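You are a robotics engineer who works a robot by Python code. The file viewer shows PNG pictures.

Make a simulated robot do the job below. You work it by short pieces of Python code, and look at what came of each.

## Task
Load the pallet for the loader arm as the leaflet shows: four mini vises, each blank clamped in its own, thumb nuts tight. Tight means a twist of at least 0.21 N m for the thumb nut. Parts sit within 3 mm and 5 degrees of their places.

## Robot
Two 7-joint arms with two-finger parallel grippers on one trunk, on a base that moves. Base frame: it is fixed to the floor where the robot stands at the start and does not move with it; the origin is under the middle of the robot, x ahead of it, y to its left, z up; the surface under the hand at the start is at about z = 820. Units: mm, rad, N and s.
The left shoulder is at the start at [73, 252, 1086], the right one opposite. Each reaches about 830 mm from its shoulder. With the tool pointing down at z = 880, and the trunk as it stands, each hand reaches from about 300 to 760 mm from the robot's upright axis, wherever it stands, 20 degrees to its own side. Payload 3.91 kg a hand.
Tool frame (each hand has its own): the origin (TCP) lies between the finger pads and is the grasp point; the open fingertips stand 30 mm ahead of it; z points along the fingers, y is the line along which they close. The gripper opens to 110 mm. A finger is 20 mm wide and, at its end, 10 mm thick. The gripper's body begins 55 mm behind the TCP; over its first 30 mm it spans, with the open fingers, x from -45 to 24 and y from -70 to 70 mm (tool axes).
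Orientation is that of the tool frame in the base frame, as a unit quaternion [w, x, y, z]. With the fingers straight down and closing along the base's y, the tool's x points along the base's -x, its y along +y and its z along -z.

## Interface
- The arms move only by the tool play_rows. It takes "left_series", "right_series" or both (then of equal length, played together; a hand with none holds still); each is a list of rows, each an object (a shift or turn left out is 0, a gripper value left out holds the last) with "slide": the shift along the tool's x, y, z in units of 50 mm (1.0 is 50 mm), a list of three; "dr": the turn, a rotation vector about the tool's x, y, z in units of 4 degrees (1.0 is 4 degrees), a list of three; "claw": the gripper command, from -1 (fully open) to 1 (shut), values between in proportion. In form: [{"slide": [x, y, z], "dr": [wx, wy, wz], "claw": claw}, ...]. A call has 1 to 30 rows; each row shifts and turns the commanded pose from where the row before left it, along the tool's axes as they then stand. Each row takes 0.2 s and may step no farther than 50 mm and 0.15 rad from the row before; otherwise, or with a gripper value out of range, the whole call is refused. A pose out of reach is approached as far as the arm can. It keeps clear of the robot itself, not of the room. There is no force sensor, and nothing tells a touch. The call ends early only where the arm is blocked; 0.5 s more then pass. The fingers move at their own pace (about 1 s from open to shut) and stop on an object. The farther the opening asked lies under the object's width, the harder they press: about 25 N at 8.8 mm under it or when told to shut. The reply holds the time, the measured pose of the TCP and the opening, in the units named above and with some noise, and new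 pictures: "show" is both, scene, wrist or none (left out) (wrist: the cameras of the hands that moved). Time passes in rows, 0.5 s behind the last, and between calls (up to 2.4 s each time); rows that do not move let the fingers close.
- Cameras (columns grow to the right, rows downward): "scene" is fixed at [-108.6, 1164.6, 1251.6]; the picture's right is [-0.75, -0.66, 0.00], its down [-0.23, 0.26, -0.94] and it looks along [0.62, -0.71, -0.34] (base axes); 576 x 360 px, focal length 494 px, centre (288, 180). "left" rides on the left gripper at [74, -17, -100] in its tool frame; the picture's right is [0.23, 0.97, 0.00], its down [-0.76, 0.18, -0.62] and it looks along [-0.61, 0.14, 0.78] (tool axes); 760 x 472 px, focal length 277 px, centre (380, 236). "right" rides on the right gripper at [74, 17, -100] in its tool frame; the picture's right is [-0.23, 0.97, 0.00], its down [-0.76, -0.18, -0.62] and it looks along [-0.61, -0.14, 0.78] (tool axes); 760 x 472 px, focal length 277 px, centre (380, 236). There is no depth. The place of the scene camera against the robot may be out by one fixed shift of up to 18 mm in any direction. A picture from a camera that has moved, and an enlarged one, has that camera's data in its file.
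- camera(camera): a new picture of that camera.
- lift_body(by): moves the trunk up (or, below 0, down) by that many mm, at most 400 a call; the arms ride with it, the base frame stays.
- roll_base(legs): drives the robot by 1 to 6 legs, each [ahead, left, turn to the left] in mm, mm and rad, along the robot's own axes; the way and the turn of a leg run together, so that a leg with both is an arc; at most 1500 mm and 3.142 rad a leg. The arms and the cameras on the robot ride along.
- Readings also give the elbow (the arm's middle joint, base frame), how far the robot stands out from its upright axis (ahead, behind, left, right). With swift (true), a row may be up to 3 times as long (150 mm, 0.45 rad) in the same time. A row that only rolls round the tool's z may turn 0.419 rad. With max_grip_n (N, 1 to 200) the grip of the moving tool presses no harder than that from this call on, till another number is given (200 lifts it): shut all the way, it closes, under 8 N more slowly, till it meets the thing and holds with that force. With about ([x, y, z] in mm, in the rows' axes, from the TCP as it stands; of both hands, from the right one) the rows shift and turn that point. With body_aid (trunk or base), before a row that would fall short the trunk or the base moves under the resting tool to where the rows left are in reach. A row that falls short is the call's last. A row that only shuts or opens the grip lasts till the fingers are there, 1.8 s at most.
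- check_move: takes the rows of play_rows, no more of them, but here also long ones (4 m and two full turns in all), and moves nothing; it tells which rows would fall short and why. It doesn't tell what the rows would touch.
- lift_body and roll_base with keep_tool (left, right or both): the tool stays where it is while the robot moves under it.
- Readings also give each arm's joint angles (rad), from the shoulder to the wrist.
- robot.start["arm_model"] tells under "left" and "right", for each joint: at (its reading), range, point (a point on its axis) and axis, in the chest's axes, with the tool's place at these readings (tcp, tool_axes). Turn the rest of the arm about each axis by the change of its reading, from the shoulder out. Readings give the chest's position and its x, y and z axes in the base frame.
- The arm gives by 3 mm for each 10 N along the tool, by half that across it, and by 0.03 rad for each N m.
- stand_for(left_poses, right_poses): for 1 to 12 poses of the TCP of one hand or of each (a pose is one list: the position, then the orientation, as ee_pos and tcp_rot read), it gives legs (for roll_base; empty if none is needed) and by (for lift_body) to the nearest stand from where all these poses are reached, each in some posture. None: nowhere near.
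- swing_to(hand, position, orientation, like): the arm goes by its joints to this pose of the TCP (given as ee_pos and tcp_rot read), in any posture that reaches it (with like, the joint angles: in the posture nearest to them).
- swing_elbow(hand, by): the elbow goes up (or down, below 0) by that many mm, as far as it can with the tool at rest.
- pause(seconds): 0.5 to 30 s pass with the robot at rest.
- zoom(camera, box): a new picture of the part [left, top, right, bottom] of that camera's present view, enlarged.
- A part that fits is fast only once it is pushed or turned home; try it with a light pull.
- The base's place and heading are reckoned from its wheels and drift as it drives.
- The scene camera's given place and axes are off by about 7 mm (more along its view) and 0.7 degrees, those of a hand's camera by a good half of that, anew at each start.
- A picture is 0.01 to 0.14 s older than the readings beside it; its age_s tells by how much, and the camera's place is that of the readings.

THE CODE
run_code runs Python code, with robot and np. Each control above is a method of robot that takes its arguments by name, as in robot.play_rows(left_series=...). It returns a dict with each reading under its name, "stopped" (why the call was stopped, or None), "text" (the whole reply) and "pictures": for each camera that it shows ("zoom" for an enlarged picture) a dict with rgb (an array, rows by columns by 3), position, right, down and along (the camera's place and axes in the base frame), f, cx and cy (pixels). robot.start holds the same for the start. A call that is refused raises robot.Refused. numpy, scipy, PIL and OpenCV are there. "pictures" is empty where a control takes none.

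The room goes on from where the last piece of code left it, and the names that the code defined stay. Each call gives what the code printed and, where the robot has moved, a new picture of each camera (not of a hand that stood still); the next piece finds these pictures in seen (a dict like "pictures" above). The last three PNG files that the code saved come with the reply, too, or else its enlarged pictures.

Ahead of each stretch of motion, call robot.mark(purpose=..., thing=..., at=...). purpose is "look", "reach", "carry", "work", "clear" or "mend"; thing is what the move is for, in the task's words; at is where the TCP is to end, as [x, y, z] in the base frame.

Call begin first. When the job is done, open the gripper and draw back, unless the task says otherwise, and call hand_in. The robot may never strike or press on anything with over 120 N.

Request:
begin()

```text
The code runs in /workdir/runs/start0.
clock: 0.0
left_ee_pos: [419.9, 385.7, 1114.0]
left_tcp_rot: [0.0, 0.0, 1.0, 0.0]
left_grip_width: 109.8
left_joint angles: [0.279, 2.143, 0.569, 1.862, 2.173, -1.635, 0.548]
left_elbow: [145.0, 524.2, 1265.0]
right_ee_pos: [431.5, 10.4, 1140.7]
right_tcp_rot: [0.001, 0.0, 1.0, 0.0]
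right_grip_width: 110.0
right_joint angles: [2.395, 0.112, -1.162, 1.511, -1.285, 2.011, -1.618]
right_elbow: [391.9, -260.6, 1193.0]
trunk travel left (down, up): [-350.0, 164.0]
robot x, y, heading: [-0.0, 1.1, -0.0]
stands out: [484.0, 306.0, 603.0, 331.0]
chest position: [56.4, 1.1, 1095.9]
chest axes: [[0.8595, 0.0, -0.5112], [0.0, 1.0, 0.0], [0.5112, 0.0, 0.8595]]
at 0 s; pictures: scene, right, left
```

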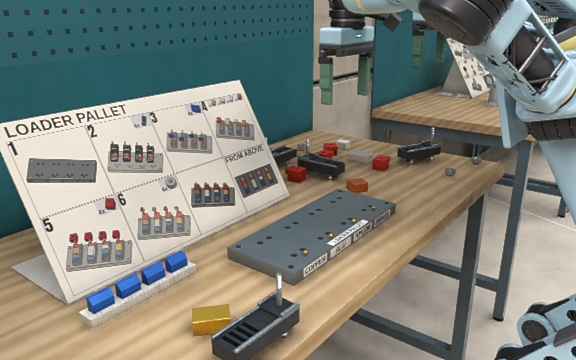

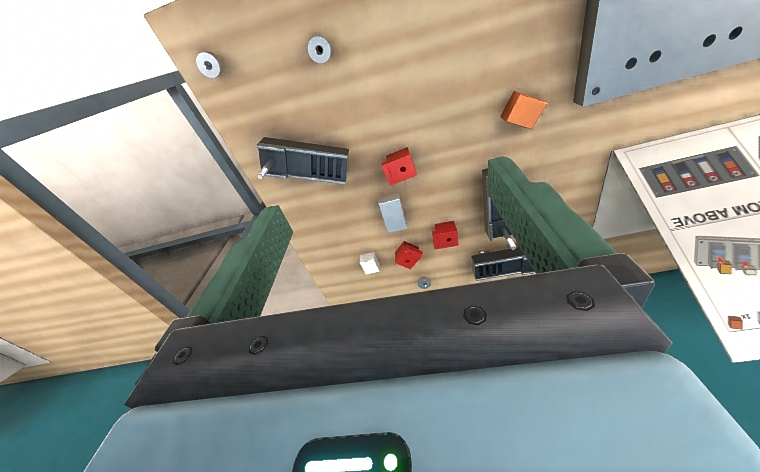

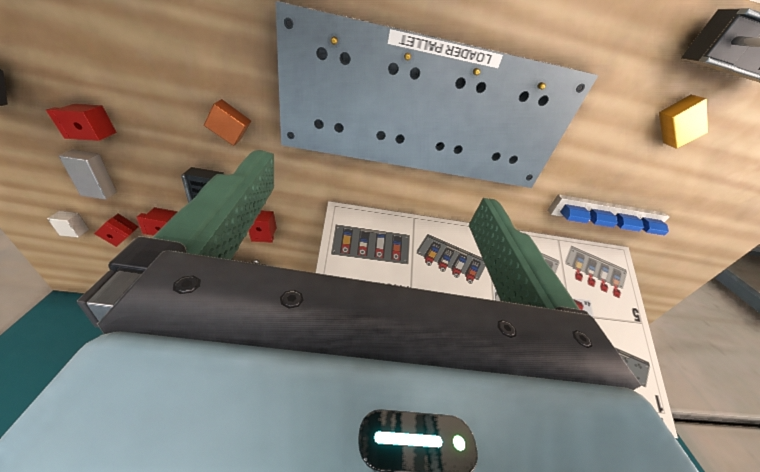

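```python
from PIL import Image
import json
def save(p,name,scale=1):
    im=Image.fromarray(p['rgb'].astype(np.uint8))
    if scale!=1: im=im.resize((int(im.width*scale),int(im.height*scale)),Image.LANCZOS)
    im.save(name)
r=robot.zoom(camera='scene',box=[0,80,150,200]); print(r['text']); save(r['pictures']['zoom'],'z1.png')
r=robot.zoom(camera='scene',box=[140,75,295,195]); save(r['pictures']['zoom'],'z2.png')
r=robot.zoom(camera='scene',box=[30,170,200,305]); save(r['pictures']['zoom'],'z3.png')
print(r['pictures']['zoom']['rgb'].shape)
print({k:v for k,v in robot.start.items() if k!='pictures'})
```

```text
3.00 times; it has an f, cx and cy of its own
(360, 576, 3)
{'stopped': None, 'text': 'clock: 0.0\nleft_ee_pos: [419.9, 385.7, 1114.0]\nleft_tcp_rot: [0.0, 0.0, 1.0, 0.0]\nleft_grip_width: 109.8\nleft_joint angles: [0.279, 2.143, 0.569, 1.862, 2.173, -1.635, 0.548]\nleft_elbow: [145.0, 524.2, 1265.0]\nright_ee_pos: [431.5, 10.4, 1140.7]\nright_tcp_rot: [0.001, 0.0, 1.0, 0.0]\nright_grip_width: 110.0\nright_joint angles: [2.395, 0.112, -1.162, 1.511, -1.285, 2.011, -1.618]\nright_elbow: [391.9, -260.6, 1193.0]\ntrunk travel left (down, up): [-350.0, 164.0]\nrobot x, y, heading: [-0.0, 1.1, -0.0]\nstands out: [484.0, 306.0, 603.0, 331.0]\nchest position: [56.4, 1.1, 1095.9]\nchest axes: [[0.8595, 0.0, -0.5112], [0.0, 1.0, 0.0], [0.5112, 0.0, 0.8595]]', 'clock': 0.0, 'left_ee_pos': [419.9, 385.7, 1114.0], 'left_tcp_rot': [0.0, 0.0, 1.0, 0.0], 'left_grip_width': 109.8, 'left_joint angles': [0.279, 2.143, 0.569, 1.862, 2.173, -1.635, 0.548], 'left_elbow': [145.0, 524.2, 1265.0], 'right_ee_pos': [431.5, 10.4, 1140.7], 'right_tcp_rot': [0.001, 0.0, 1.0, 0.0], 'right_grip_width': 110.0, 'right_joint angles': [2.395, 0.112, -1.162, 1.511, -1.285, 2.011, -1.618], 'right_elbow':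 [391.9, -260.6, 1193.0], 'trunk travel left (down, up)': [-350.0, 164.0], 'robot x, y, heading': [-0.0, 1.1, -0.0], 'stands out': [484.0, 306.0, 603.0, 331.0], 'chest position': [56.4, 1.1, 1095.9], 'chest axes': [[0.8595, 0.0, -0.5112], [0.0, 1.0, 0.0], [0.5112, 0.0, 0.8595]], 'arm_model': {'left': {'at': [0.2789, 2.14239, 0.56898, 1.86174, 2.17293, -1.63485, 0.54891], 'range': [[-1.15192, 2.96706], [-0.40143, 2.56563], [-2.56563, 2.56563], [0.03491, 2.51327], [-2.86234, 2.86234], [-2.00713, 2.00713], [-3.00197, 3.00197]], 'point': [[20.0, 182.0, 0.0], [20.0, 252.0, 0.0], [5.1, 336.0, 51.9], [-9.0, 523.1, 193.1], [61.3, 493.6, 262.0], [207.4, 384.9, 364.4], [235.5, 384.9, 317.2]], 'axis': [[0.0, -1.0, 0.0], [0.9614, 0.0, 0.2752], [0.1489, -0.841, -0.5201], [0.713, 0.4557, -0.5328], [-0.6991, 0.5205, -0.4903], [-0.4483, -0.8532, -0.2667], [-0.5113, 0.0, 0.8594]], 'slides': [False, False, False, False, False, False, False], 'tcp': [304.5, 384.9, 201.1], 'tool_axes': [[-0.8594, -0.0001, -0.5113], [-0.0001, 1.0, -0.0001], [0.5113, 0.0, -0.8594]]}, 'right': {'at': [2.39459, 0.11153, -1.16291, 1.51058, -1.28509, 2.00992, -1.61862], 'range': [[-1.15192, 2.96706], [-0.40143, 2.56563], [-2.56563, 2.56563], [0.03491, 2.51327], [-2.86234, 2.86234], [-2.00713, 2.00713], [-3.00197, 3.00197]], 'point': [[20.0, -182.0, 0.0], [20.0, -252.0, 0.0], [87.4, -263.1, 72.8], [238.1, -261.7, 253.0], [240.9, -177.8, 312.3], [203.2, 11.1, 393.3], [231.3, 11.1, 346.1]], 'axis': [[0.0, -1.0, 0.0], [0.7338, 0.0, -0.6794], [0.6752, -0.1113, 0.7292], [-0.7035, -0.3942, 0.5913], [-0.1807, 0.9039, 0.3876], [-0.8577, 0.048, -0.5119], [0.5125, 0.0003, -0.8587]], 'slides': [False, False, False, False, False, False, False], 'tcp': [300.5, 11.1, 230.2], 'tool_axes': [[-0.8587, 0.0002, -0.5125], [0.0, 1.0,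 0.0004], [0.5125, 0.0003, -0.8587]]}}}
at 0 s; pictures: z1.png, z2.png, z3.png
```

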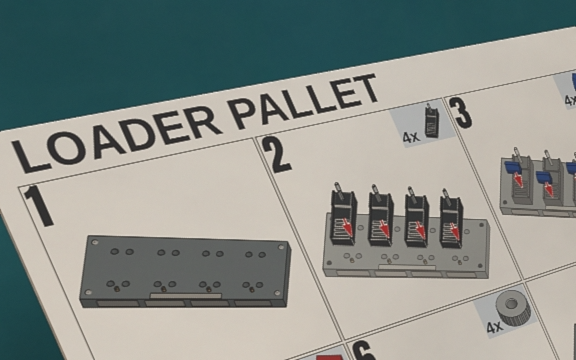

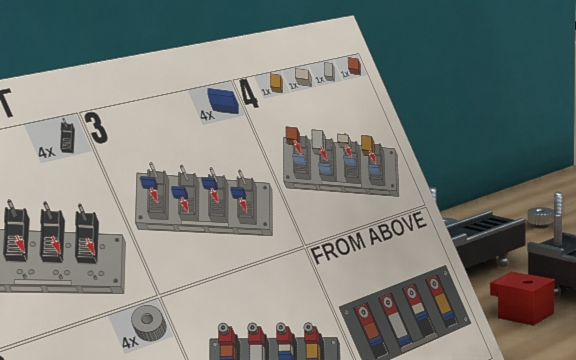

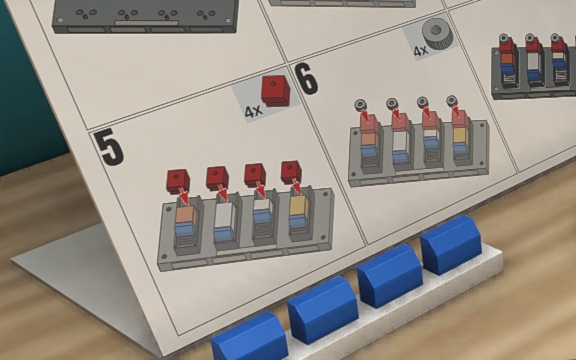

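```python
def Z(cam,box,name=None,scale=1):
    r=robot.zoom(camera=cam,box=box); p=r['pictures']['zoom']
    if name: save(p,name,scale)
    return p
p=Z('scene',[92,120,188,180],'z1.png',2)
p=Z('scene',[145,100,241,160],'z2.png',2)
p=Z('scene',[185,85,281,145],'z3.png',2)
```

```text
at 0 s; pictures: z1.png, z2.png, z3.png
```

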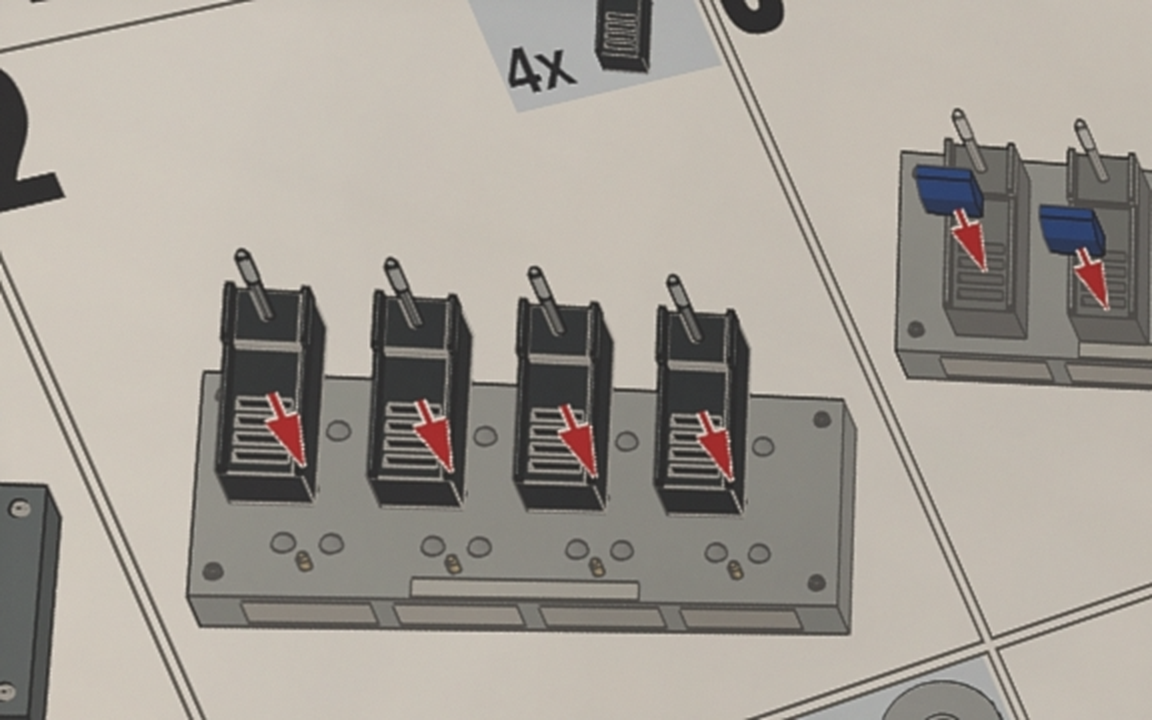

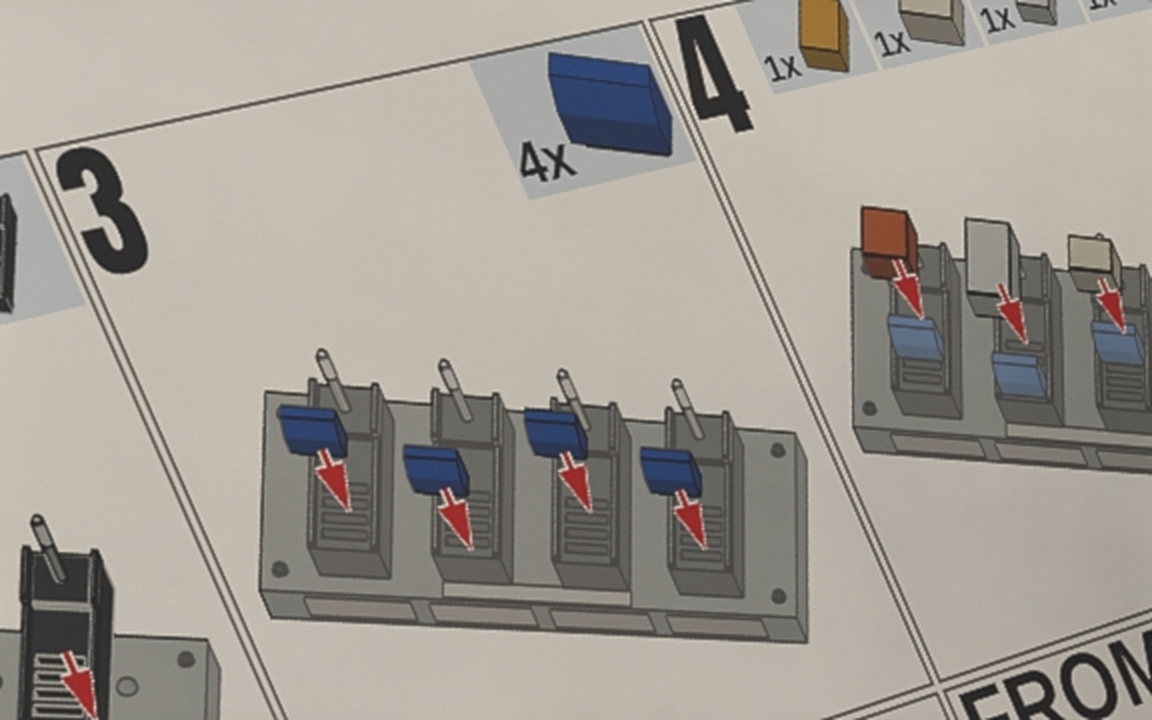

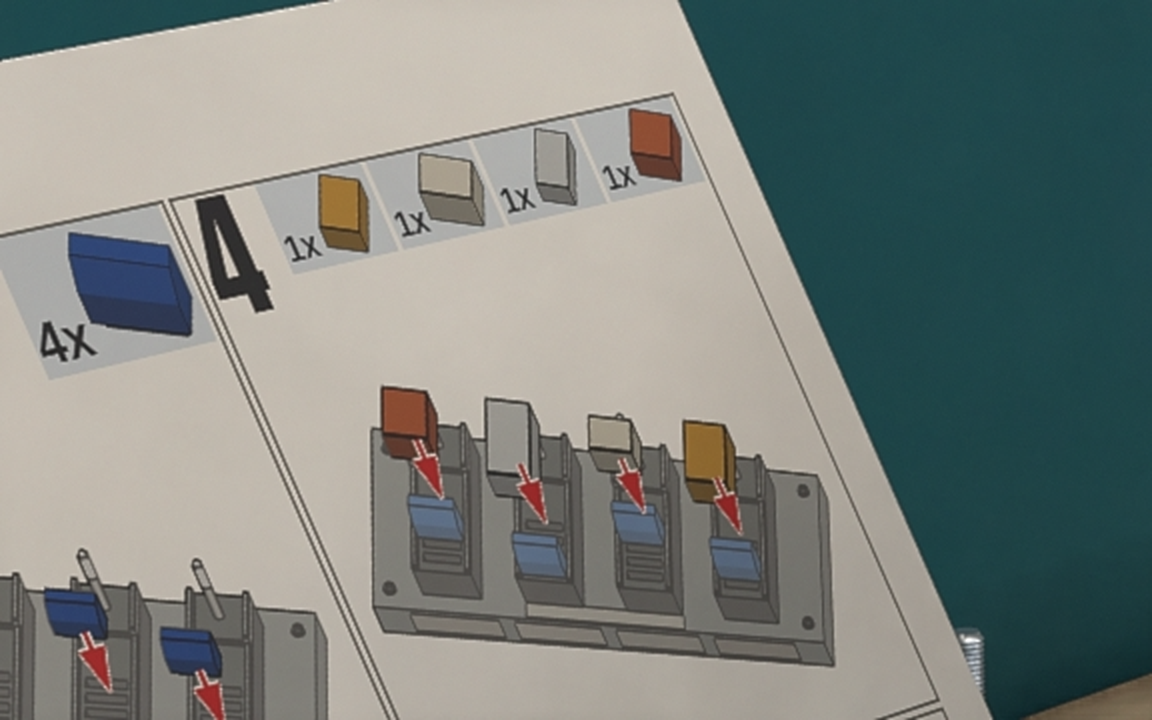

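```python
p=Z('scene',[186,150,282,210],'z1.png',2)
p=Z('scene',[55,215,151,275],'z2.png',2)
p=Z('scene',[115,180,211,240],'z3.png',2)
```

```text
at 0 s; pictures: z1.png, z2.png, z3.png
```

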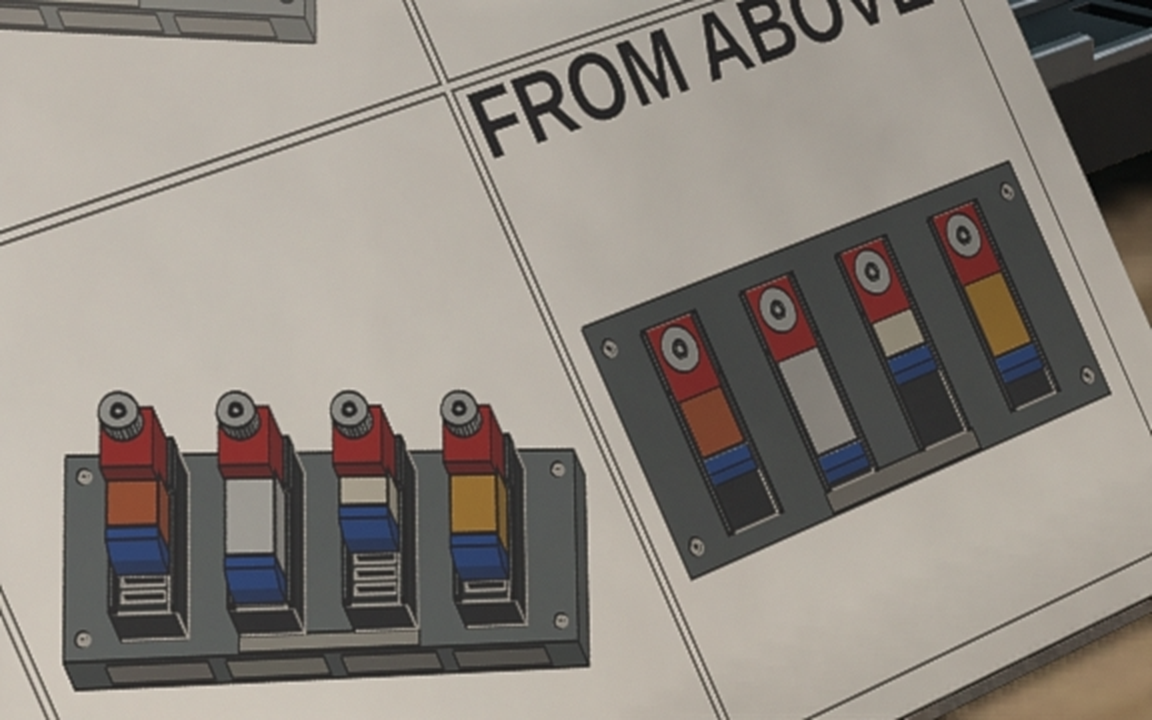

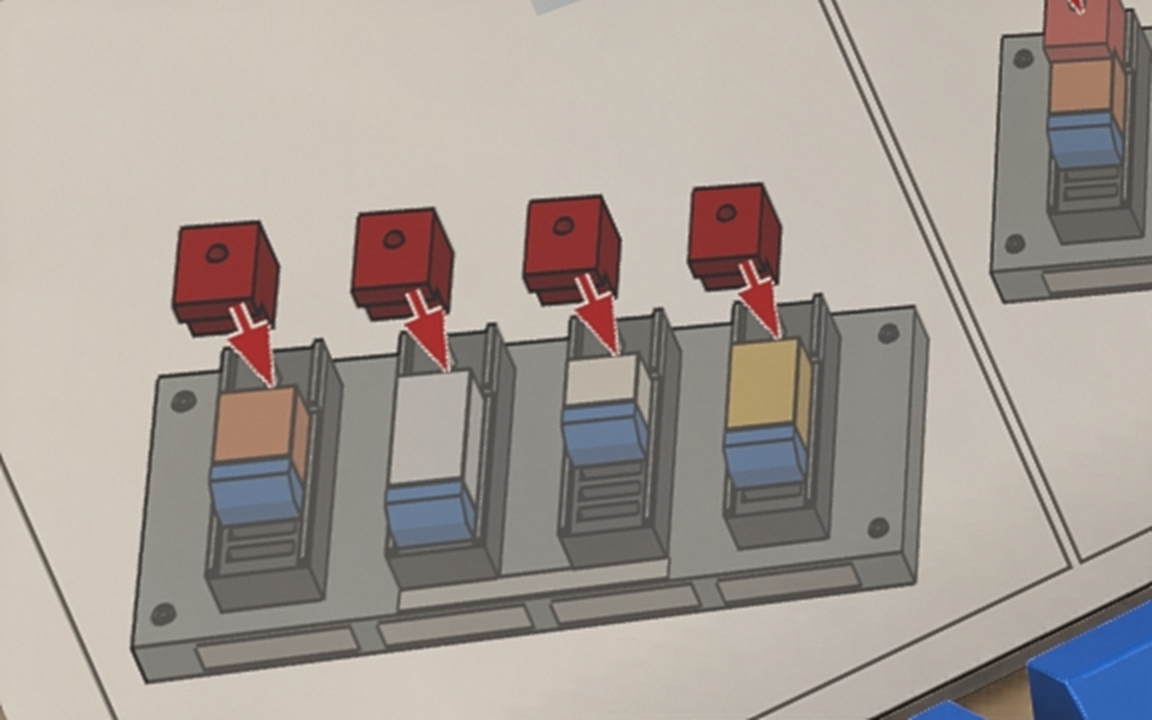

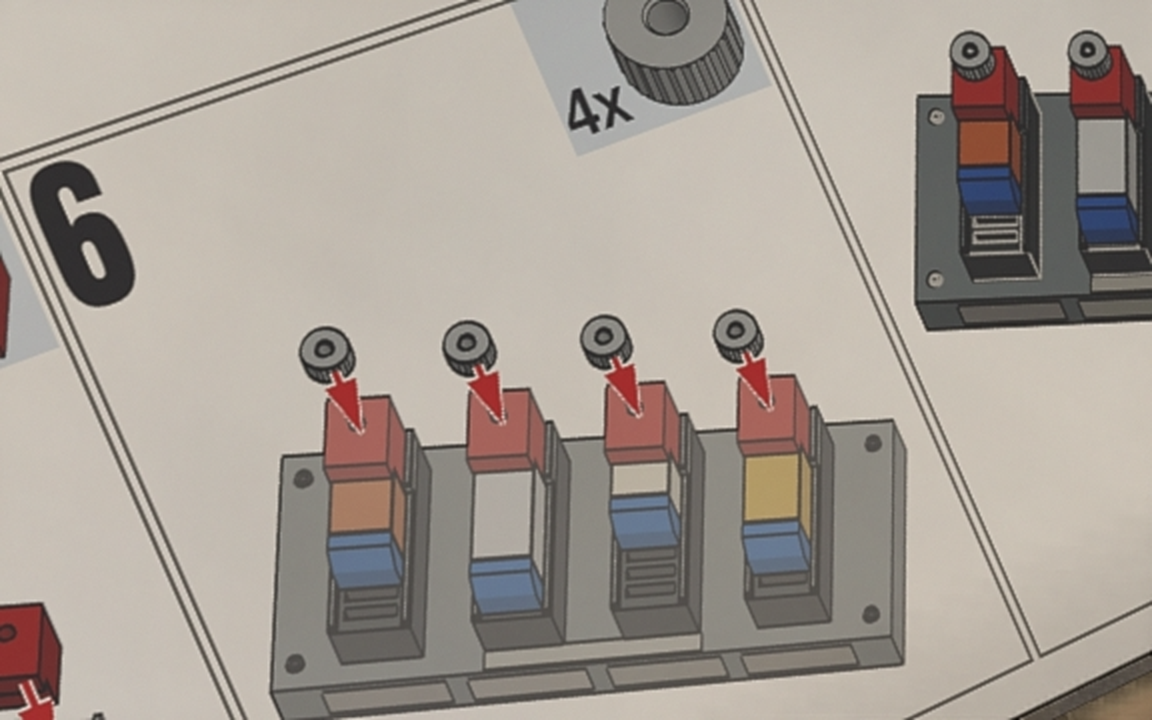

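```python
p=Z('scene',[220,180,404,295],'z1.png',2)
p=Z('scene',[180,265,332,360],'z2.png',2)
p=Z('scene',[260,125,380,200],'z3.png',2)
```

```text
at 0 s; pictures: z1.png, z2.png, z3.png
```

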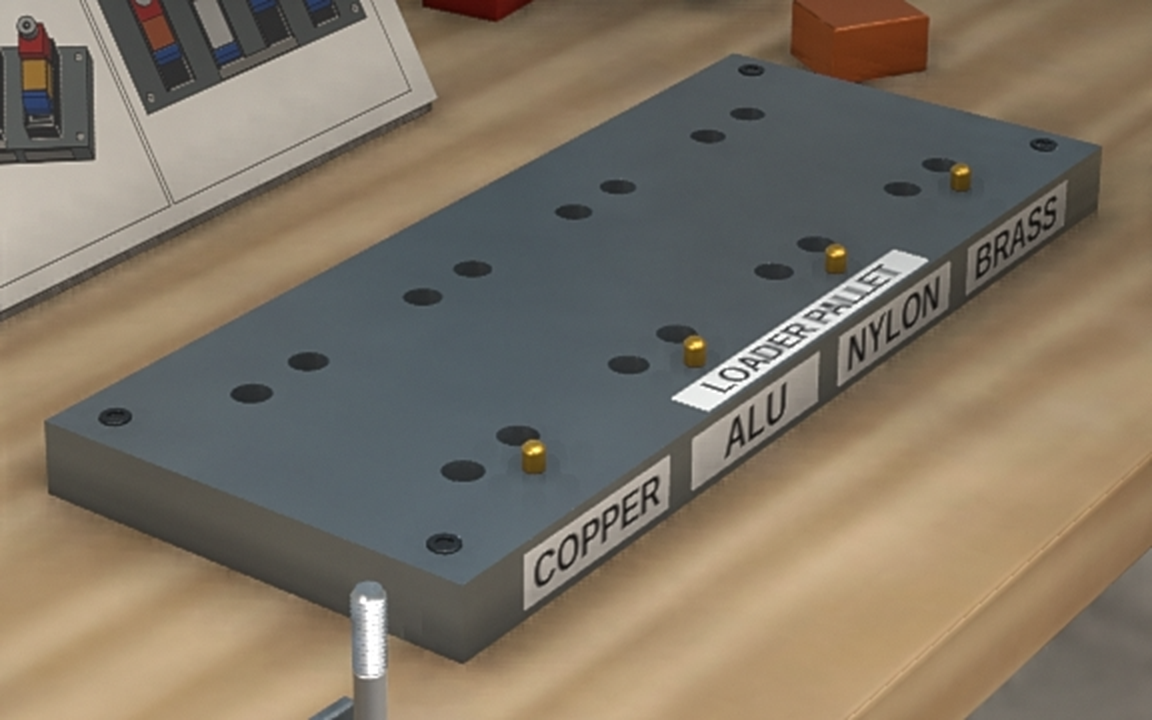

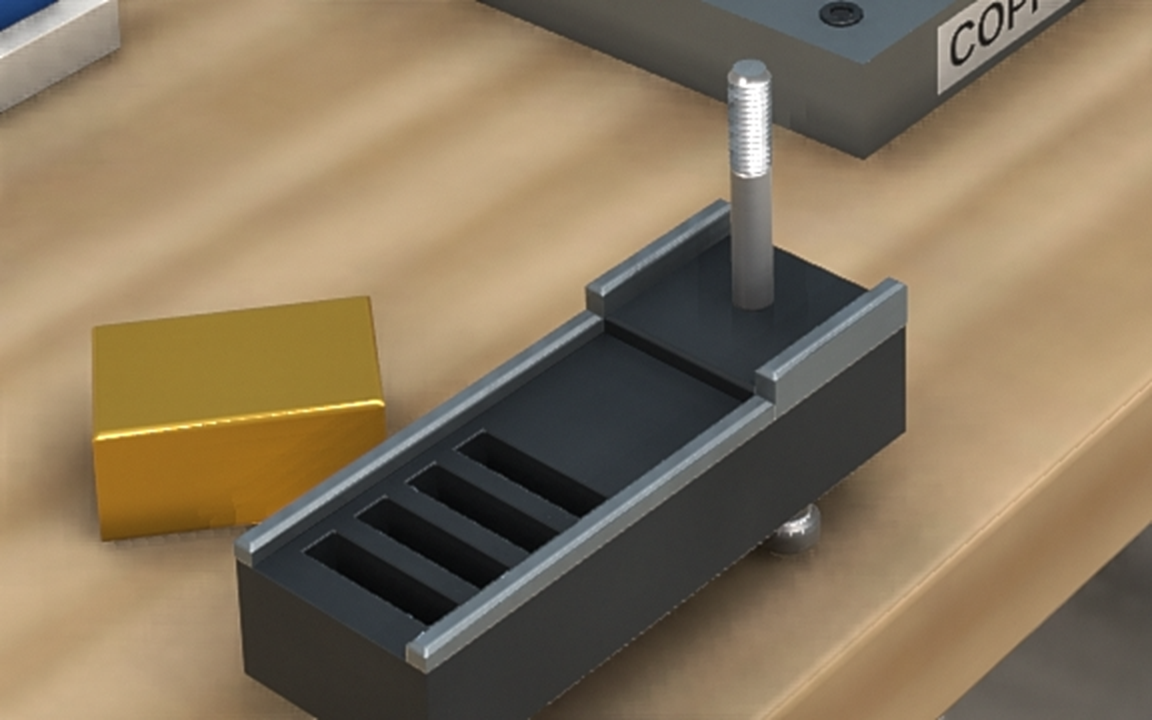

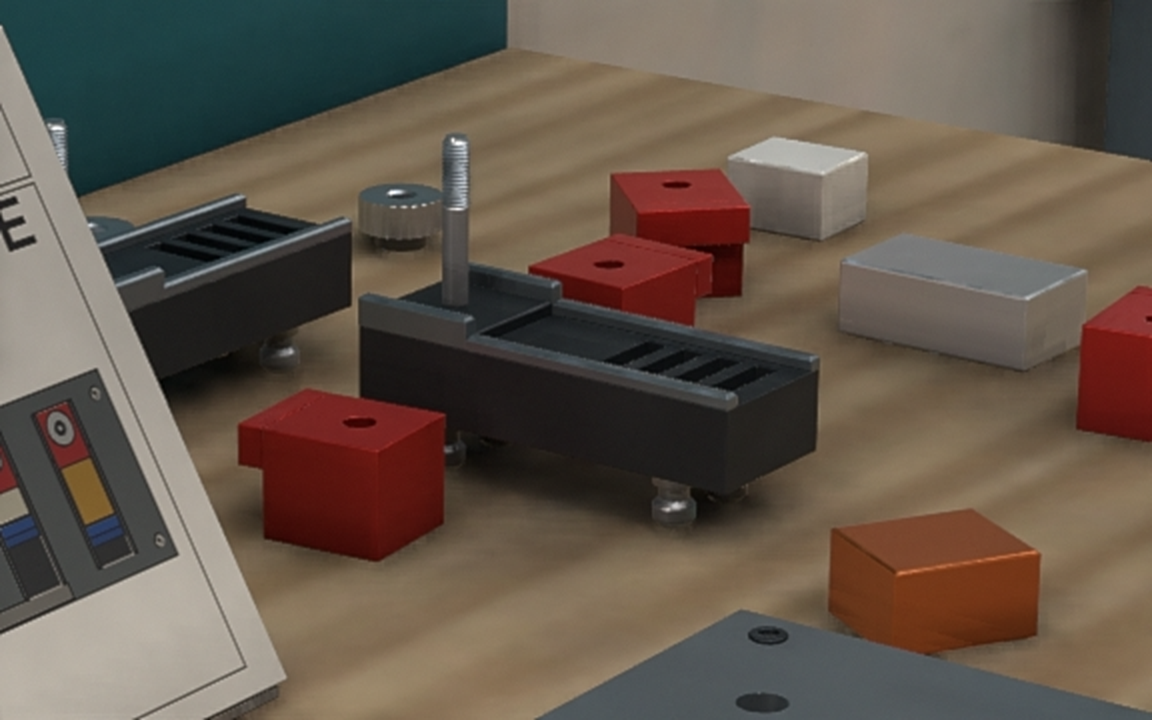

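```python
p=Z('left',[260,0,610,200],'z1.png',1.5)
p=Z('left',[530,150,690,260],'z2.png',1.5)
p=Z('left',[600,0,760,160],'z3.png',1.5)
```

```text
at 0 s; pictures: z1.png, z2.png, z3.png
```

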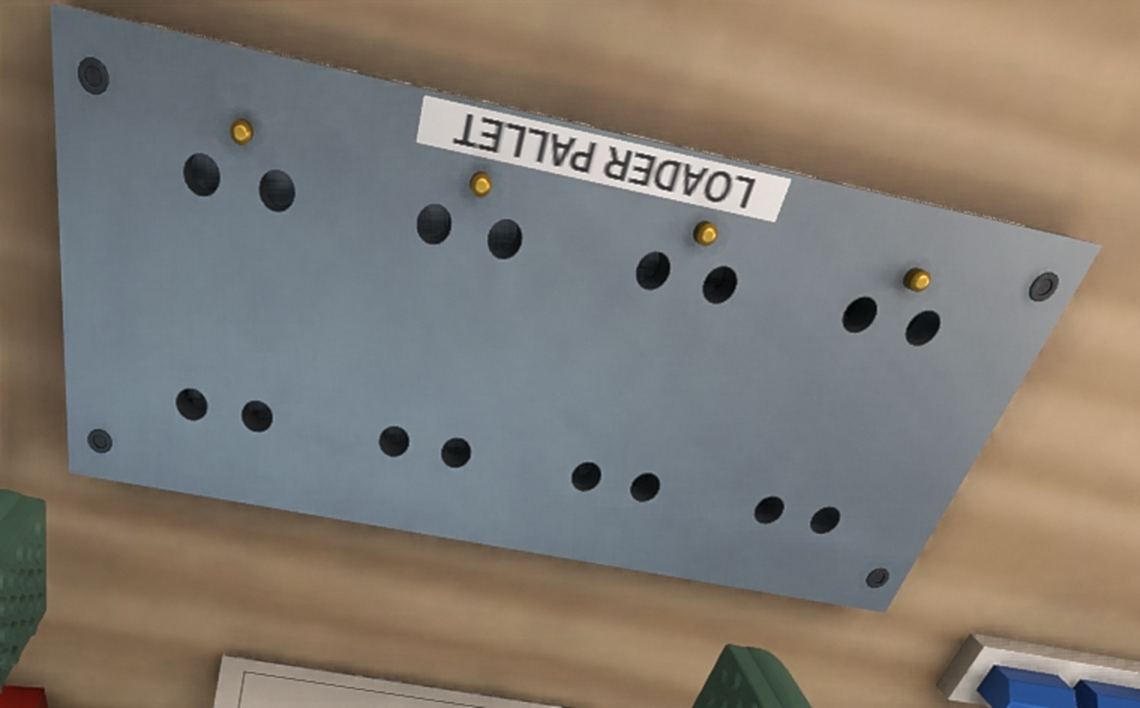

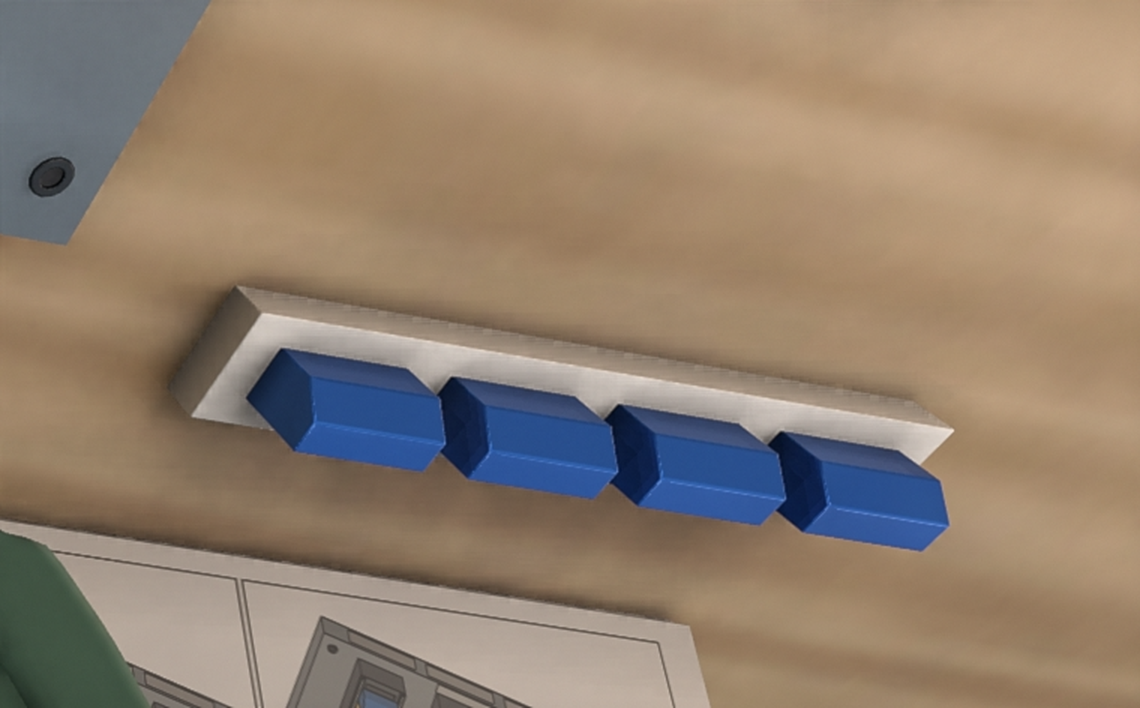

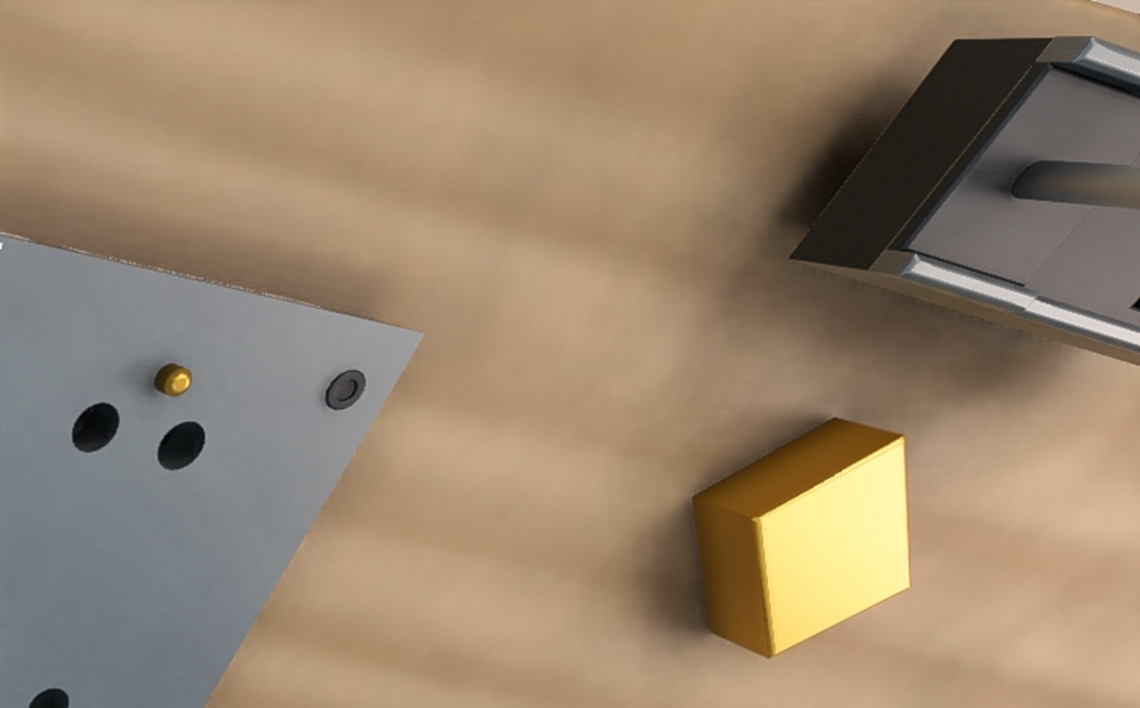

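```python
p=Z('right',[180,20,380,140],'z1.png',1.5)
p=Z('right',[240,125,440,245],'z2.png',1.5)
p=Z('right',[350,160,570,300],'z3.png',1.5)
```

```text
at 0 s; pictures: z1.png, z2.png, z3.png
```

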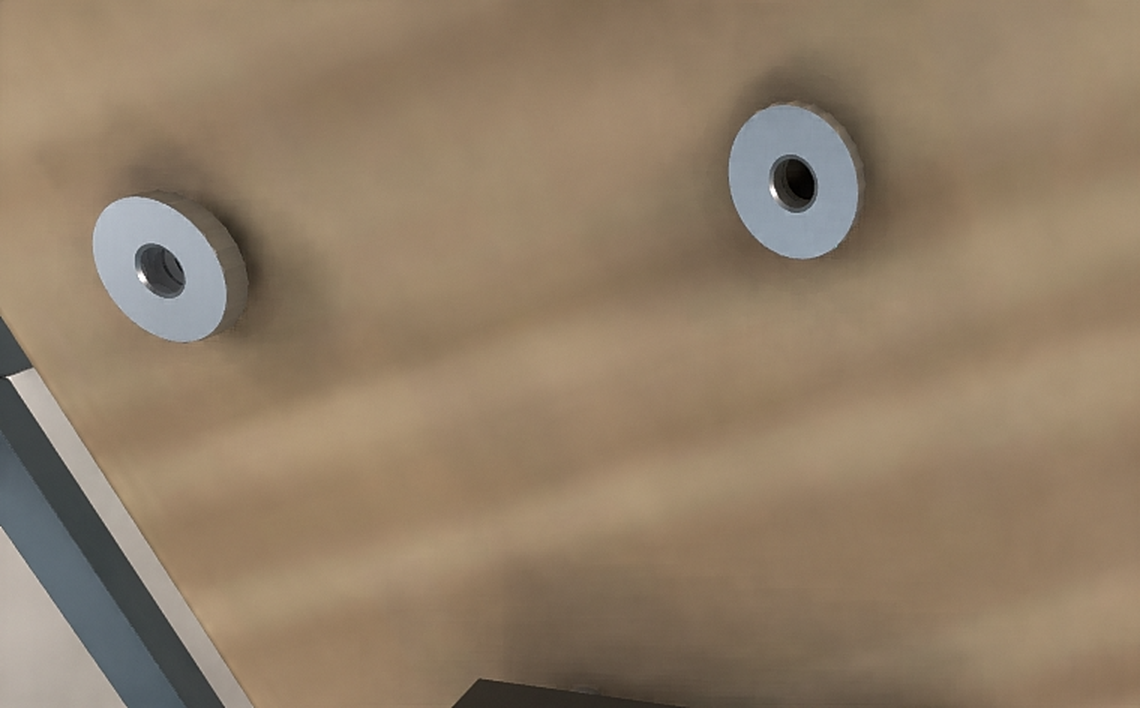

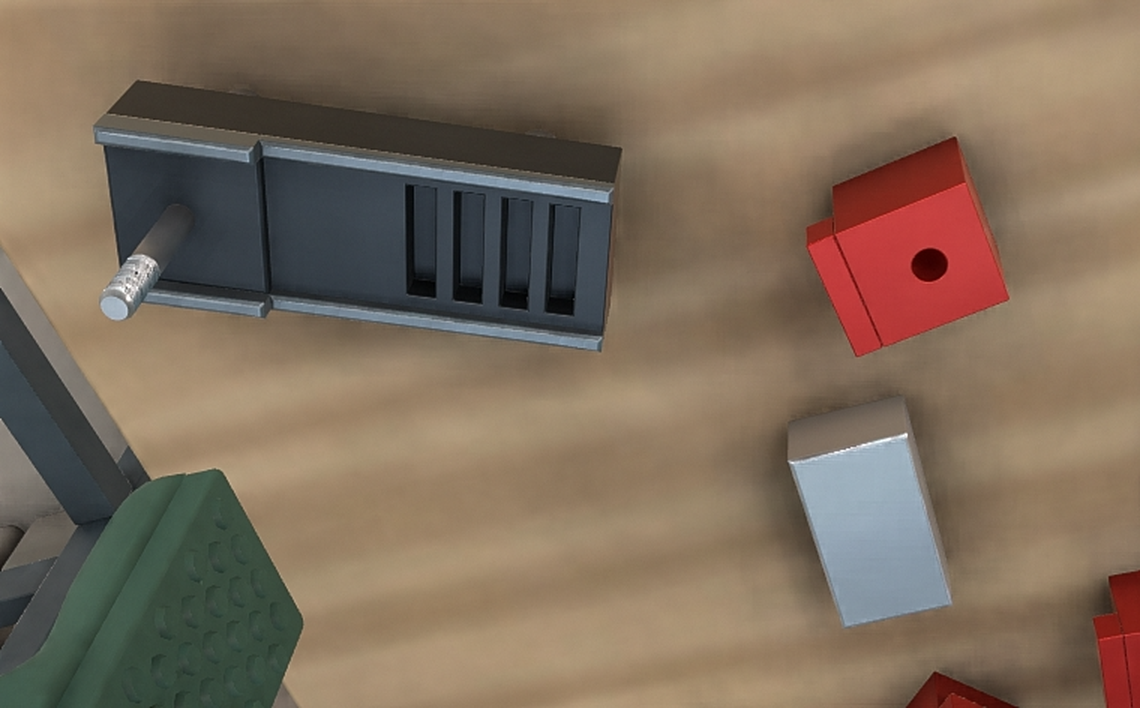

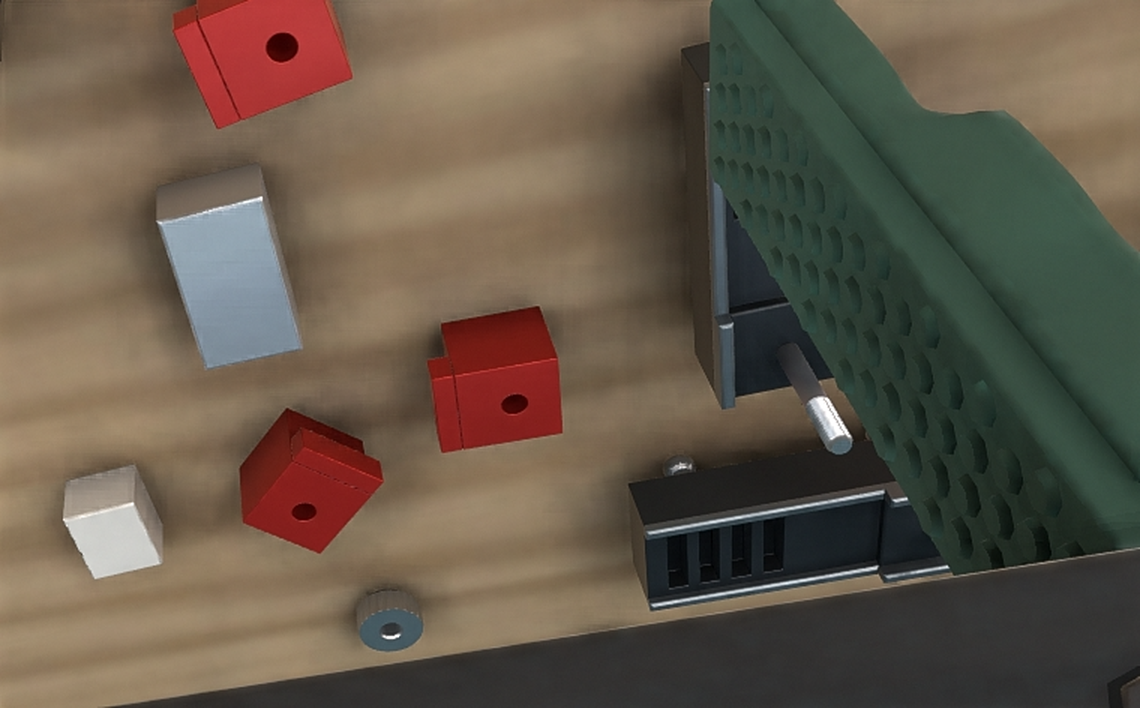

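```python
p=Z('scene',[75,245,200,330],'z1.png',2)
p=Z('scene',[385,120,495,190],'z2.png',2)
p=Z('scene',[320,130,416,195],'z3.png',2)
```

```text
at 0 s; pictures: z1.png, z2.png, z3.png
```

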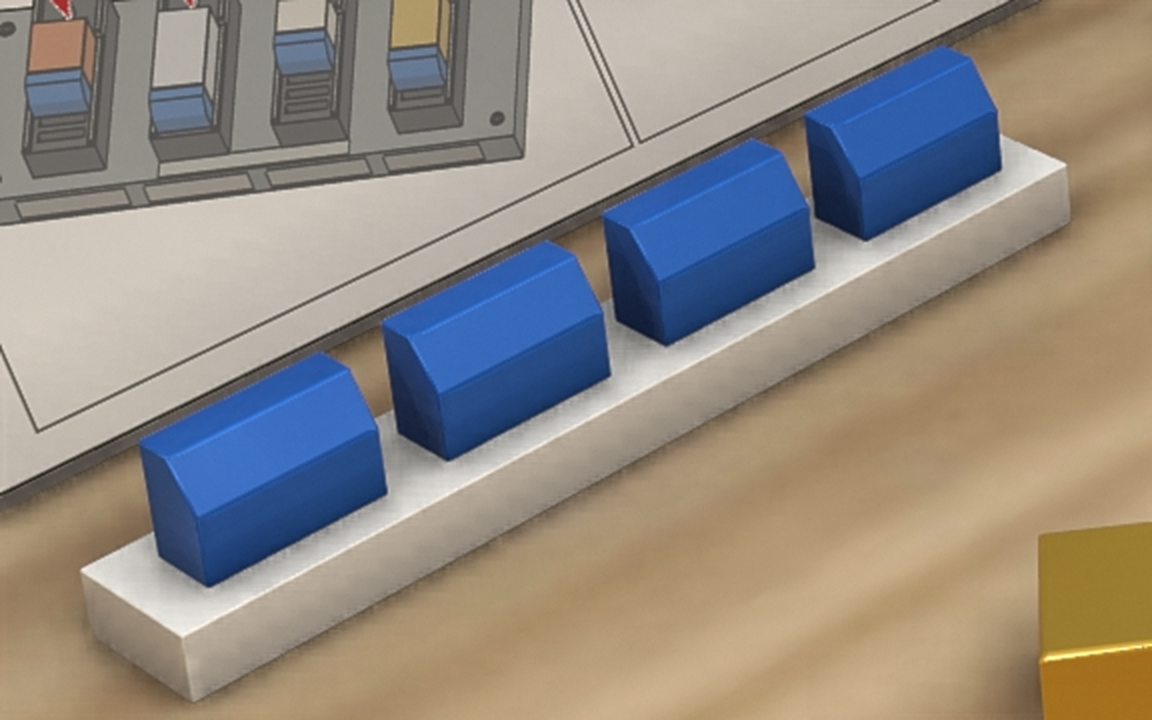

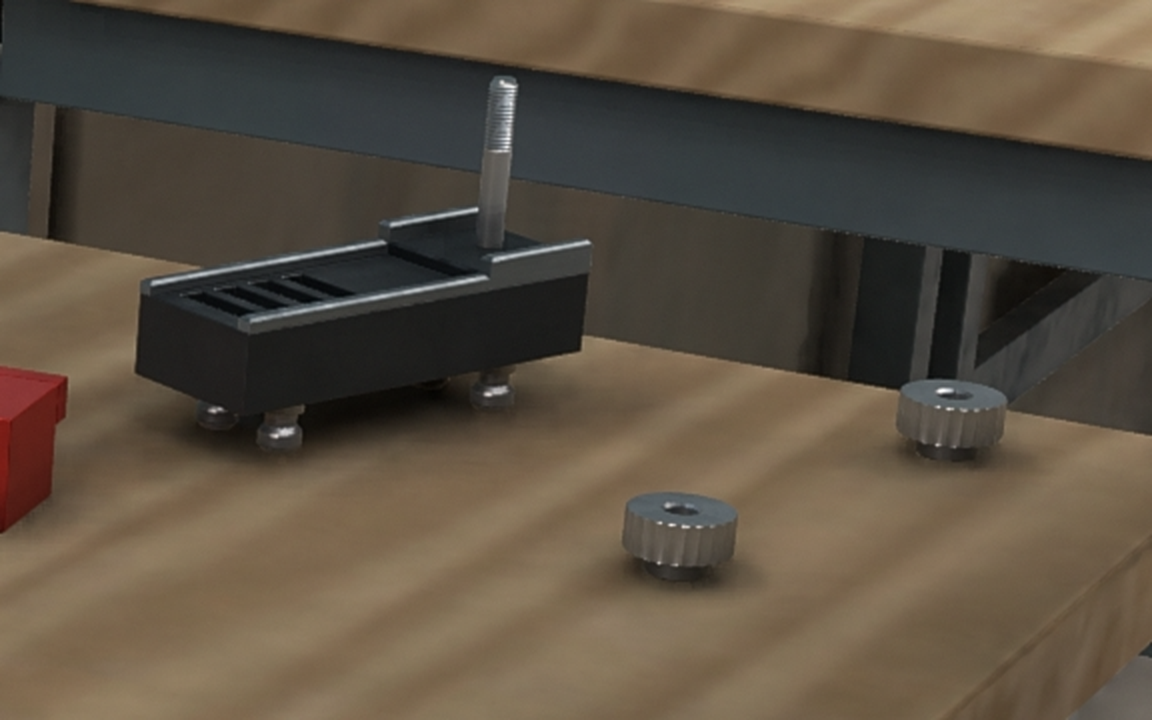

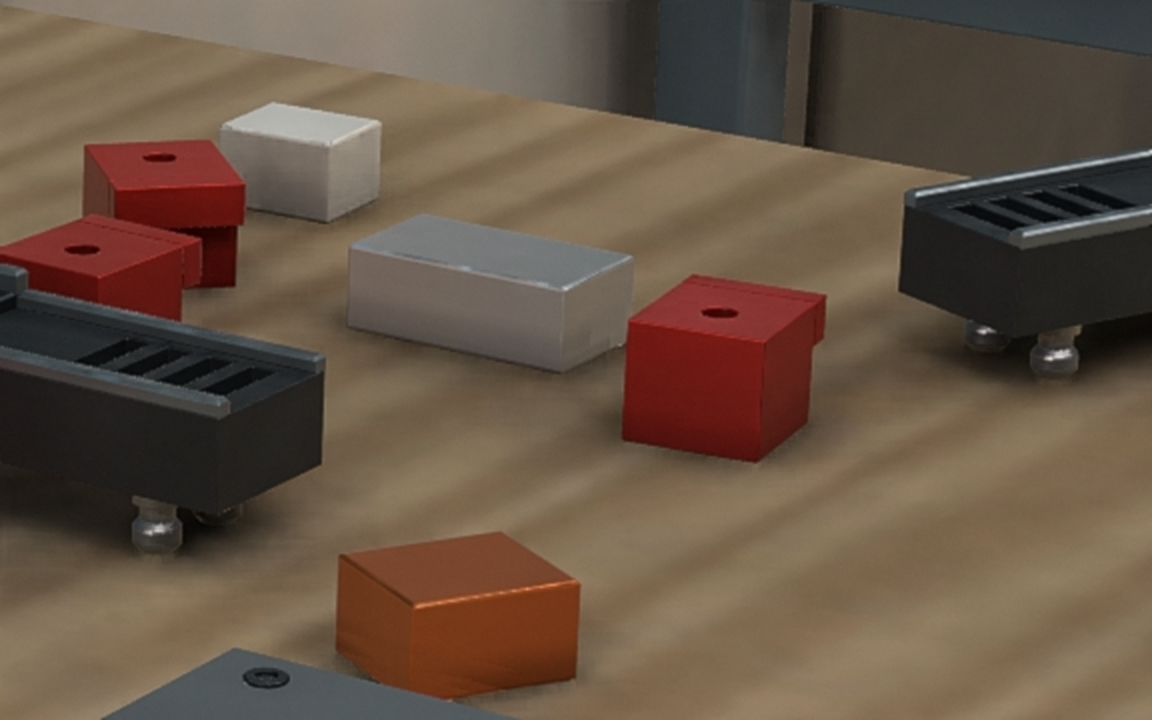

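```python
import cv2
from scipy.spatial.transform import Rotation as Rot
from scipy.optimize import least_squares
np.set_printoptions(precision=2,suppress=True,linewidth=150)
S0=robot.start['pictures']
for k,p in S0.items(): print(k,{a:b for a,b in p.items() if a!='rgb'})
def ray(p,u,v):
    d=np.array(p['along'])+np.array(p['right'])*(u-p['cx'])/p['f']+np.array(p['down'])*(v-p['cy'])/p['f']
    return np.array(p['position'],float),d/np.linalg.norm(d)
def bp(p,u,v,z):
    o,d=ray(p,u,v); return o+d*(z-o[2])/d[2]
def proj(p,X):
    X=np.atleast_2d(np.array(X,float))-np.array(p['position'])
    w=X@np.array(p['along'])
    return np.stack([p['cx']+p['f']*(X@np.array(p['right']))/w,p['cy']+p['f']*(X@np.array(p['down']))/w],1)
def tri(obs):
    A=np.zeros((3,3));b=np.zeros(3)
    for p,u,v in obs:
        o,d=ray(p,u,v);M=np.eye(3)-np.outer(d,d);A+=M;b+=M@o
    X=np.linalg.solve(A,b)
    return X,[np.linalg.norm(np.cross(X-ray(p,u,v)[0],ray(p,u,v)[1])) for p,u,v in obs]
zl=Z('left',[260,0,610,200]); zs=Z('scene',[220,180,404,295])
print({a:b for a,b in zl.items() if a!='rgb'})
Lh=[(922,327),(859,314),(720,284),(653,270),(505,238),(434,223),(277,190),(201,174),(825,520),(769,510),(645,487),(586,476),(456,452),(394,441),(257,416),(191,404)]
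Sh=[(463,471),(518,435),(628,364),(677,334),(773,271),(816,244),(902,188),(940,165),(251,393),(308,361),(422,297),(472,269),(573,211),(617,187),(707,136),(747,114)]
for a,b in zip(Lh,Sh):
    print(tri([(zl,a[0]/1.5,a[1]/1.5),(zs,b[0]/2,b[1]/2)]), bp(zl,a[0]/1.5,a[1]/1.5,840))
for n,(u,v) in dict(nut1=(208,65),nut2=(319,49),viseA=(303,163),red1=(400,168),alu=(393,215),nylon=(370,265),red2=(408,257),red3=(445,237),nut3=(424,283),cu=(525,110),viseB=(503,267)).items():
    print(n,bp(S0['right'],u,v,842))
for n,(u,v) in dict(brass=(688,124),cu=(226,122),jaw1=(577,215),jaw4=(656,229),red4=(262,228),viseD=(745,40),viseC=(200,185),leaf1=(328,202),leaf2=(627,247)).items():
    print(n,bp(S0['left'],u,v,842))
```

```text
scene {'position': array([-108.6, 1164.6, 1251.6]), 'right': array([-0.75, -0.66,  0.  ]), 'down': array([-0.23,  0.26, -0.94]), 'along': array([ 0.62, -0.71, -0.34]), 'f': 494.5, 'cx': 288.0, 'cy': 180.0, 'age_s': 0.034}
right {'position': array([ 358.7,   28.1, 1239.9]), 'right': array([ 0.23,  0.97, -0.  ]), 'down': array([ 0.76, -0.18,  0.62]), 'along': array([ 0.61, -0.14, -0.78]), 'f': 277.2, 'cx': 380.0, 'cy': 236.0, 'age_s': 0.03}
left {'position': array([ 346.2,  366.5, 1214.7]), 'right': array([-0.23,  0.97, -0.  ]), 'down': array([0.76, 0.18, 0.62]), 'along': array([ 0.61,  0.14, -0.78]), 'f': 277.2, 'cx': 380.0, 'cy': 236.0, 'age_s': 0.019}
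{'position': array([ 346.2,  366.5, 1214.7]), 'right': array([-0.23,  0.97, -0.  ]), 'down': array([0.76, 0.18, 0.62]), 'along': array([ 0.61,  0.14, -0.78]), 'f': 601.9, 'cx': 260.6, 'cy': 512.5, 'age_s': 0.019}
(array([382.07, 585.83, 835.66]), [np.float64(0.947592674106282), np.float64(0.9475926741062802)]) [380.86 582.71 840.  ]
(array([383.65, 559.73, 835.72]), [np.float64(1.1564628242843373), np.float64(1.1564628242843182)]) [382.25 556.83 840.  ]
(array([386.87, 503.67, 835.5 ]), [np.float64(1.8141828697875753), np.float64(1.8141828697874904)]) [384.83 501.03 840.  ]
(array([388.35, 477.36, 835.13]), [np.float64(1.8924791460272583), np.float64(1.892479146027266)]) [386.18 474.92 840.  ]
(array([391.75, 420.8 , 835.01]), [np.float64(2.763027288117262), np.float64(2.763027288117412)]) [388.76 418.7  840.  ]
(array([393.25, 394.35, 834.85]), [np.float64(2.944113999479733), np.float64(2.944113999479659)]) [390.07 392.51 840.  ]
(array([396.61, 337.58, 835.04]), [np.float64(3.5059650674141243), np.float64(3.5059650674140874)]) [392.93 336.25 840.  ]
(array([398.25, 310.8 , 834.46]), [np.float64(3.7524487512464124), np.float64(3.752448751246382)]) [394.27 309.78 840.  ]
(array([460.86, 589.82, 834.88]), [np.float64(0.08527866995762919), np.float64(0.08527866995749804)]) [459.24 586.75 840.  ]
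(array([462.45, 563.72, 834.75]), [np.float64(0.2237536798216096), np.float64(0.2237536798215985)]) [460.64 560.84 840.  ]
(array([465.97, 507.34, 834.04]), [np.float64(0.8590465256810413), np.float64(0.8590465256808701)]) [463.32 504.64 840.  ]
(array([467.57, 481.03, 833.77]), [np.float64(1.1399413876233992), np.float64(1.1399413876232427)]) [464.54 478.52 840.  ]
(array([471.01, 424.28, 833.64]), [np.float64(1.8239754116439573), np.float64(1.8239754116440101)]) [467.26 422.4  840.  ]
(array([472.83, 397.86, 833.09]), [np.float64(2.013903829447053), np.float64(2.013903829447081)]) [468.7  396.33 840.  ]
(array([476.39, 340.73, 832.77]), [np.float64(2.6301076590866437), np.float64(2.630107659086659)]) [471.54 340.04 840.  ]
(array([478.11, 313.81, 832.4 ]), [np.float64(2.8730090143985136), np.float64(2.873009014398482)]) [472.89 313.59 840.  ]
nut1 [ 358.18 -189.54  842.  ]
nut2 [373.74 -50.49 842.  ]
viseA [ 503.99 -126.14  842.  ]
red1 [545.36  15.85 842.  ]
alu [628.44 -11.94 842.  ]
nylon [736.78 -80.93 842.  ]
red2 [732.4   -3.05 842.  ]
red3 [698.15  71.7  842.  ]
nut3 [814.59  17.61 842.  ]
cu [501.17 195.22 842.  ]
viseB [802.95 179.12 842.  ]
brass [363.   781.55 842.  ]
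cu [496.95 196.83 842.  ]
jaw1 [520.39 734.99 842.  ]
jaw4 [514.96 883.3  842.  ]
red4 [663.78 236.91 842.  ]
viseD [275.84 762.04 842.  ]
viseC [601.58 148.87 842.  ]
leaf1 [587.63 339.15 842.  ]
leaf2 [560.01 866.49 842.  ]
at 0 s; pictures: 023_zoom.png, 024_zoom.png
```

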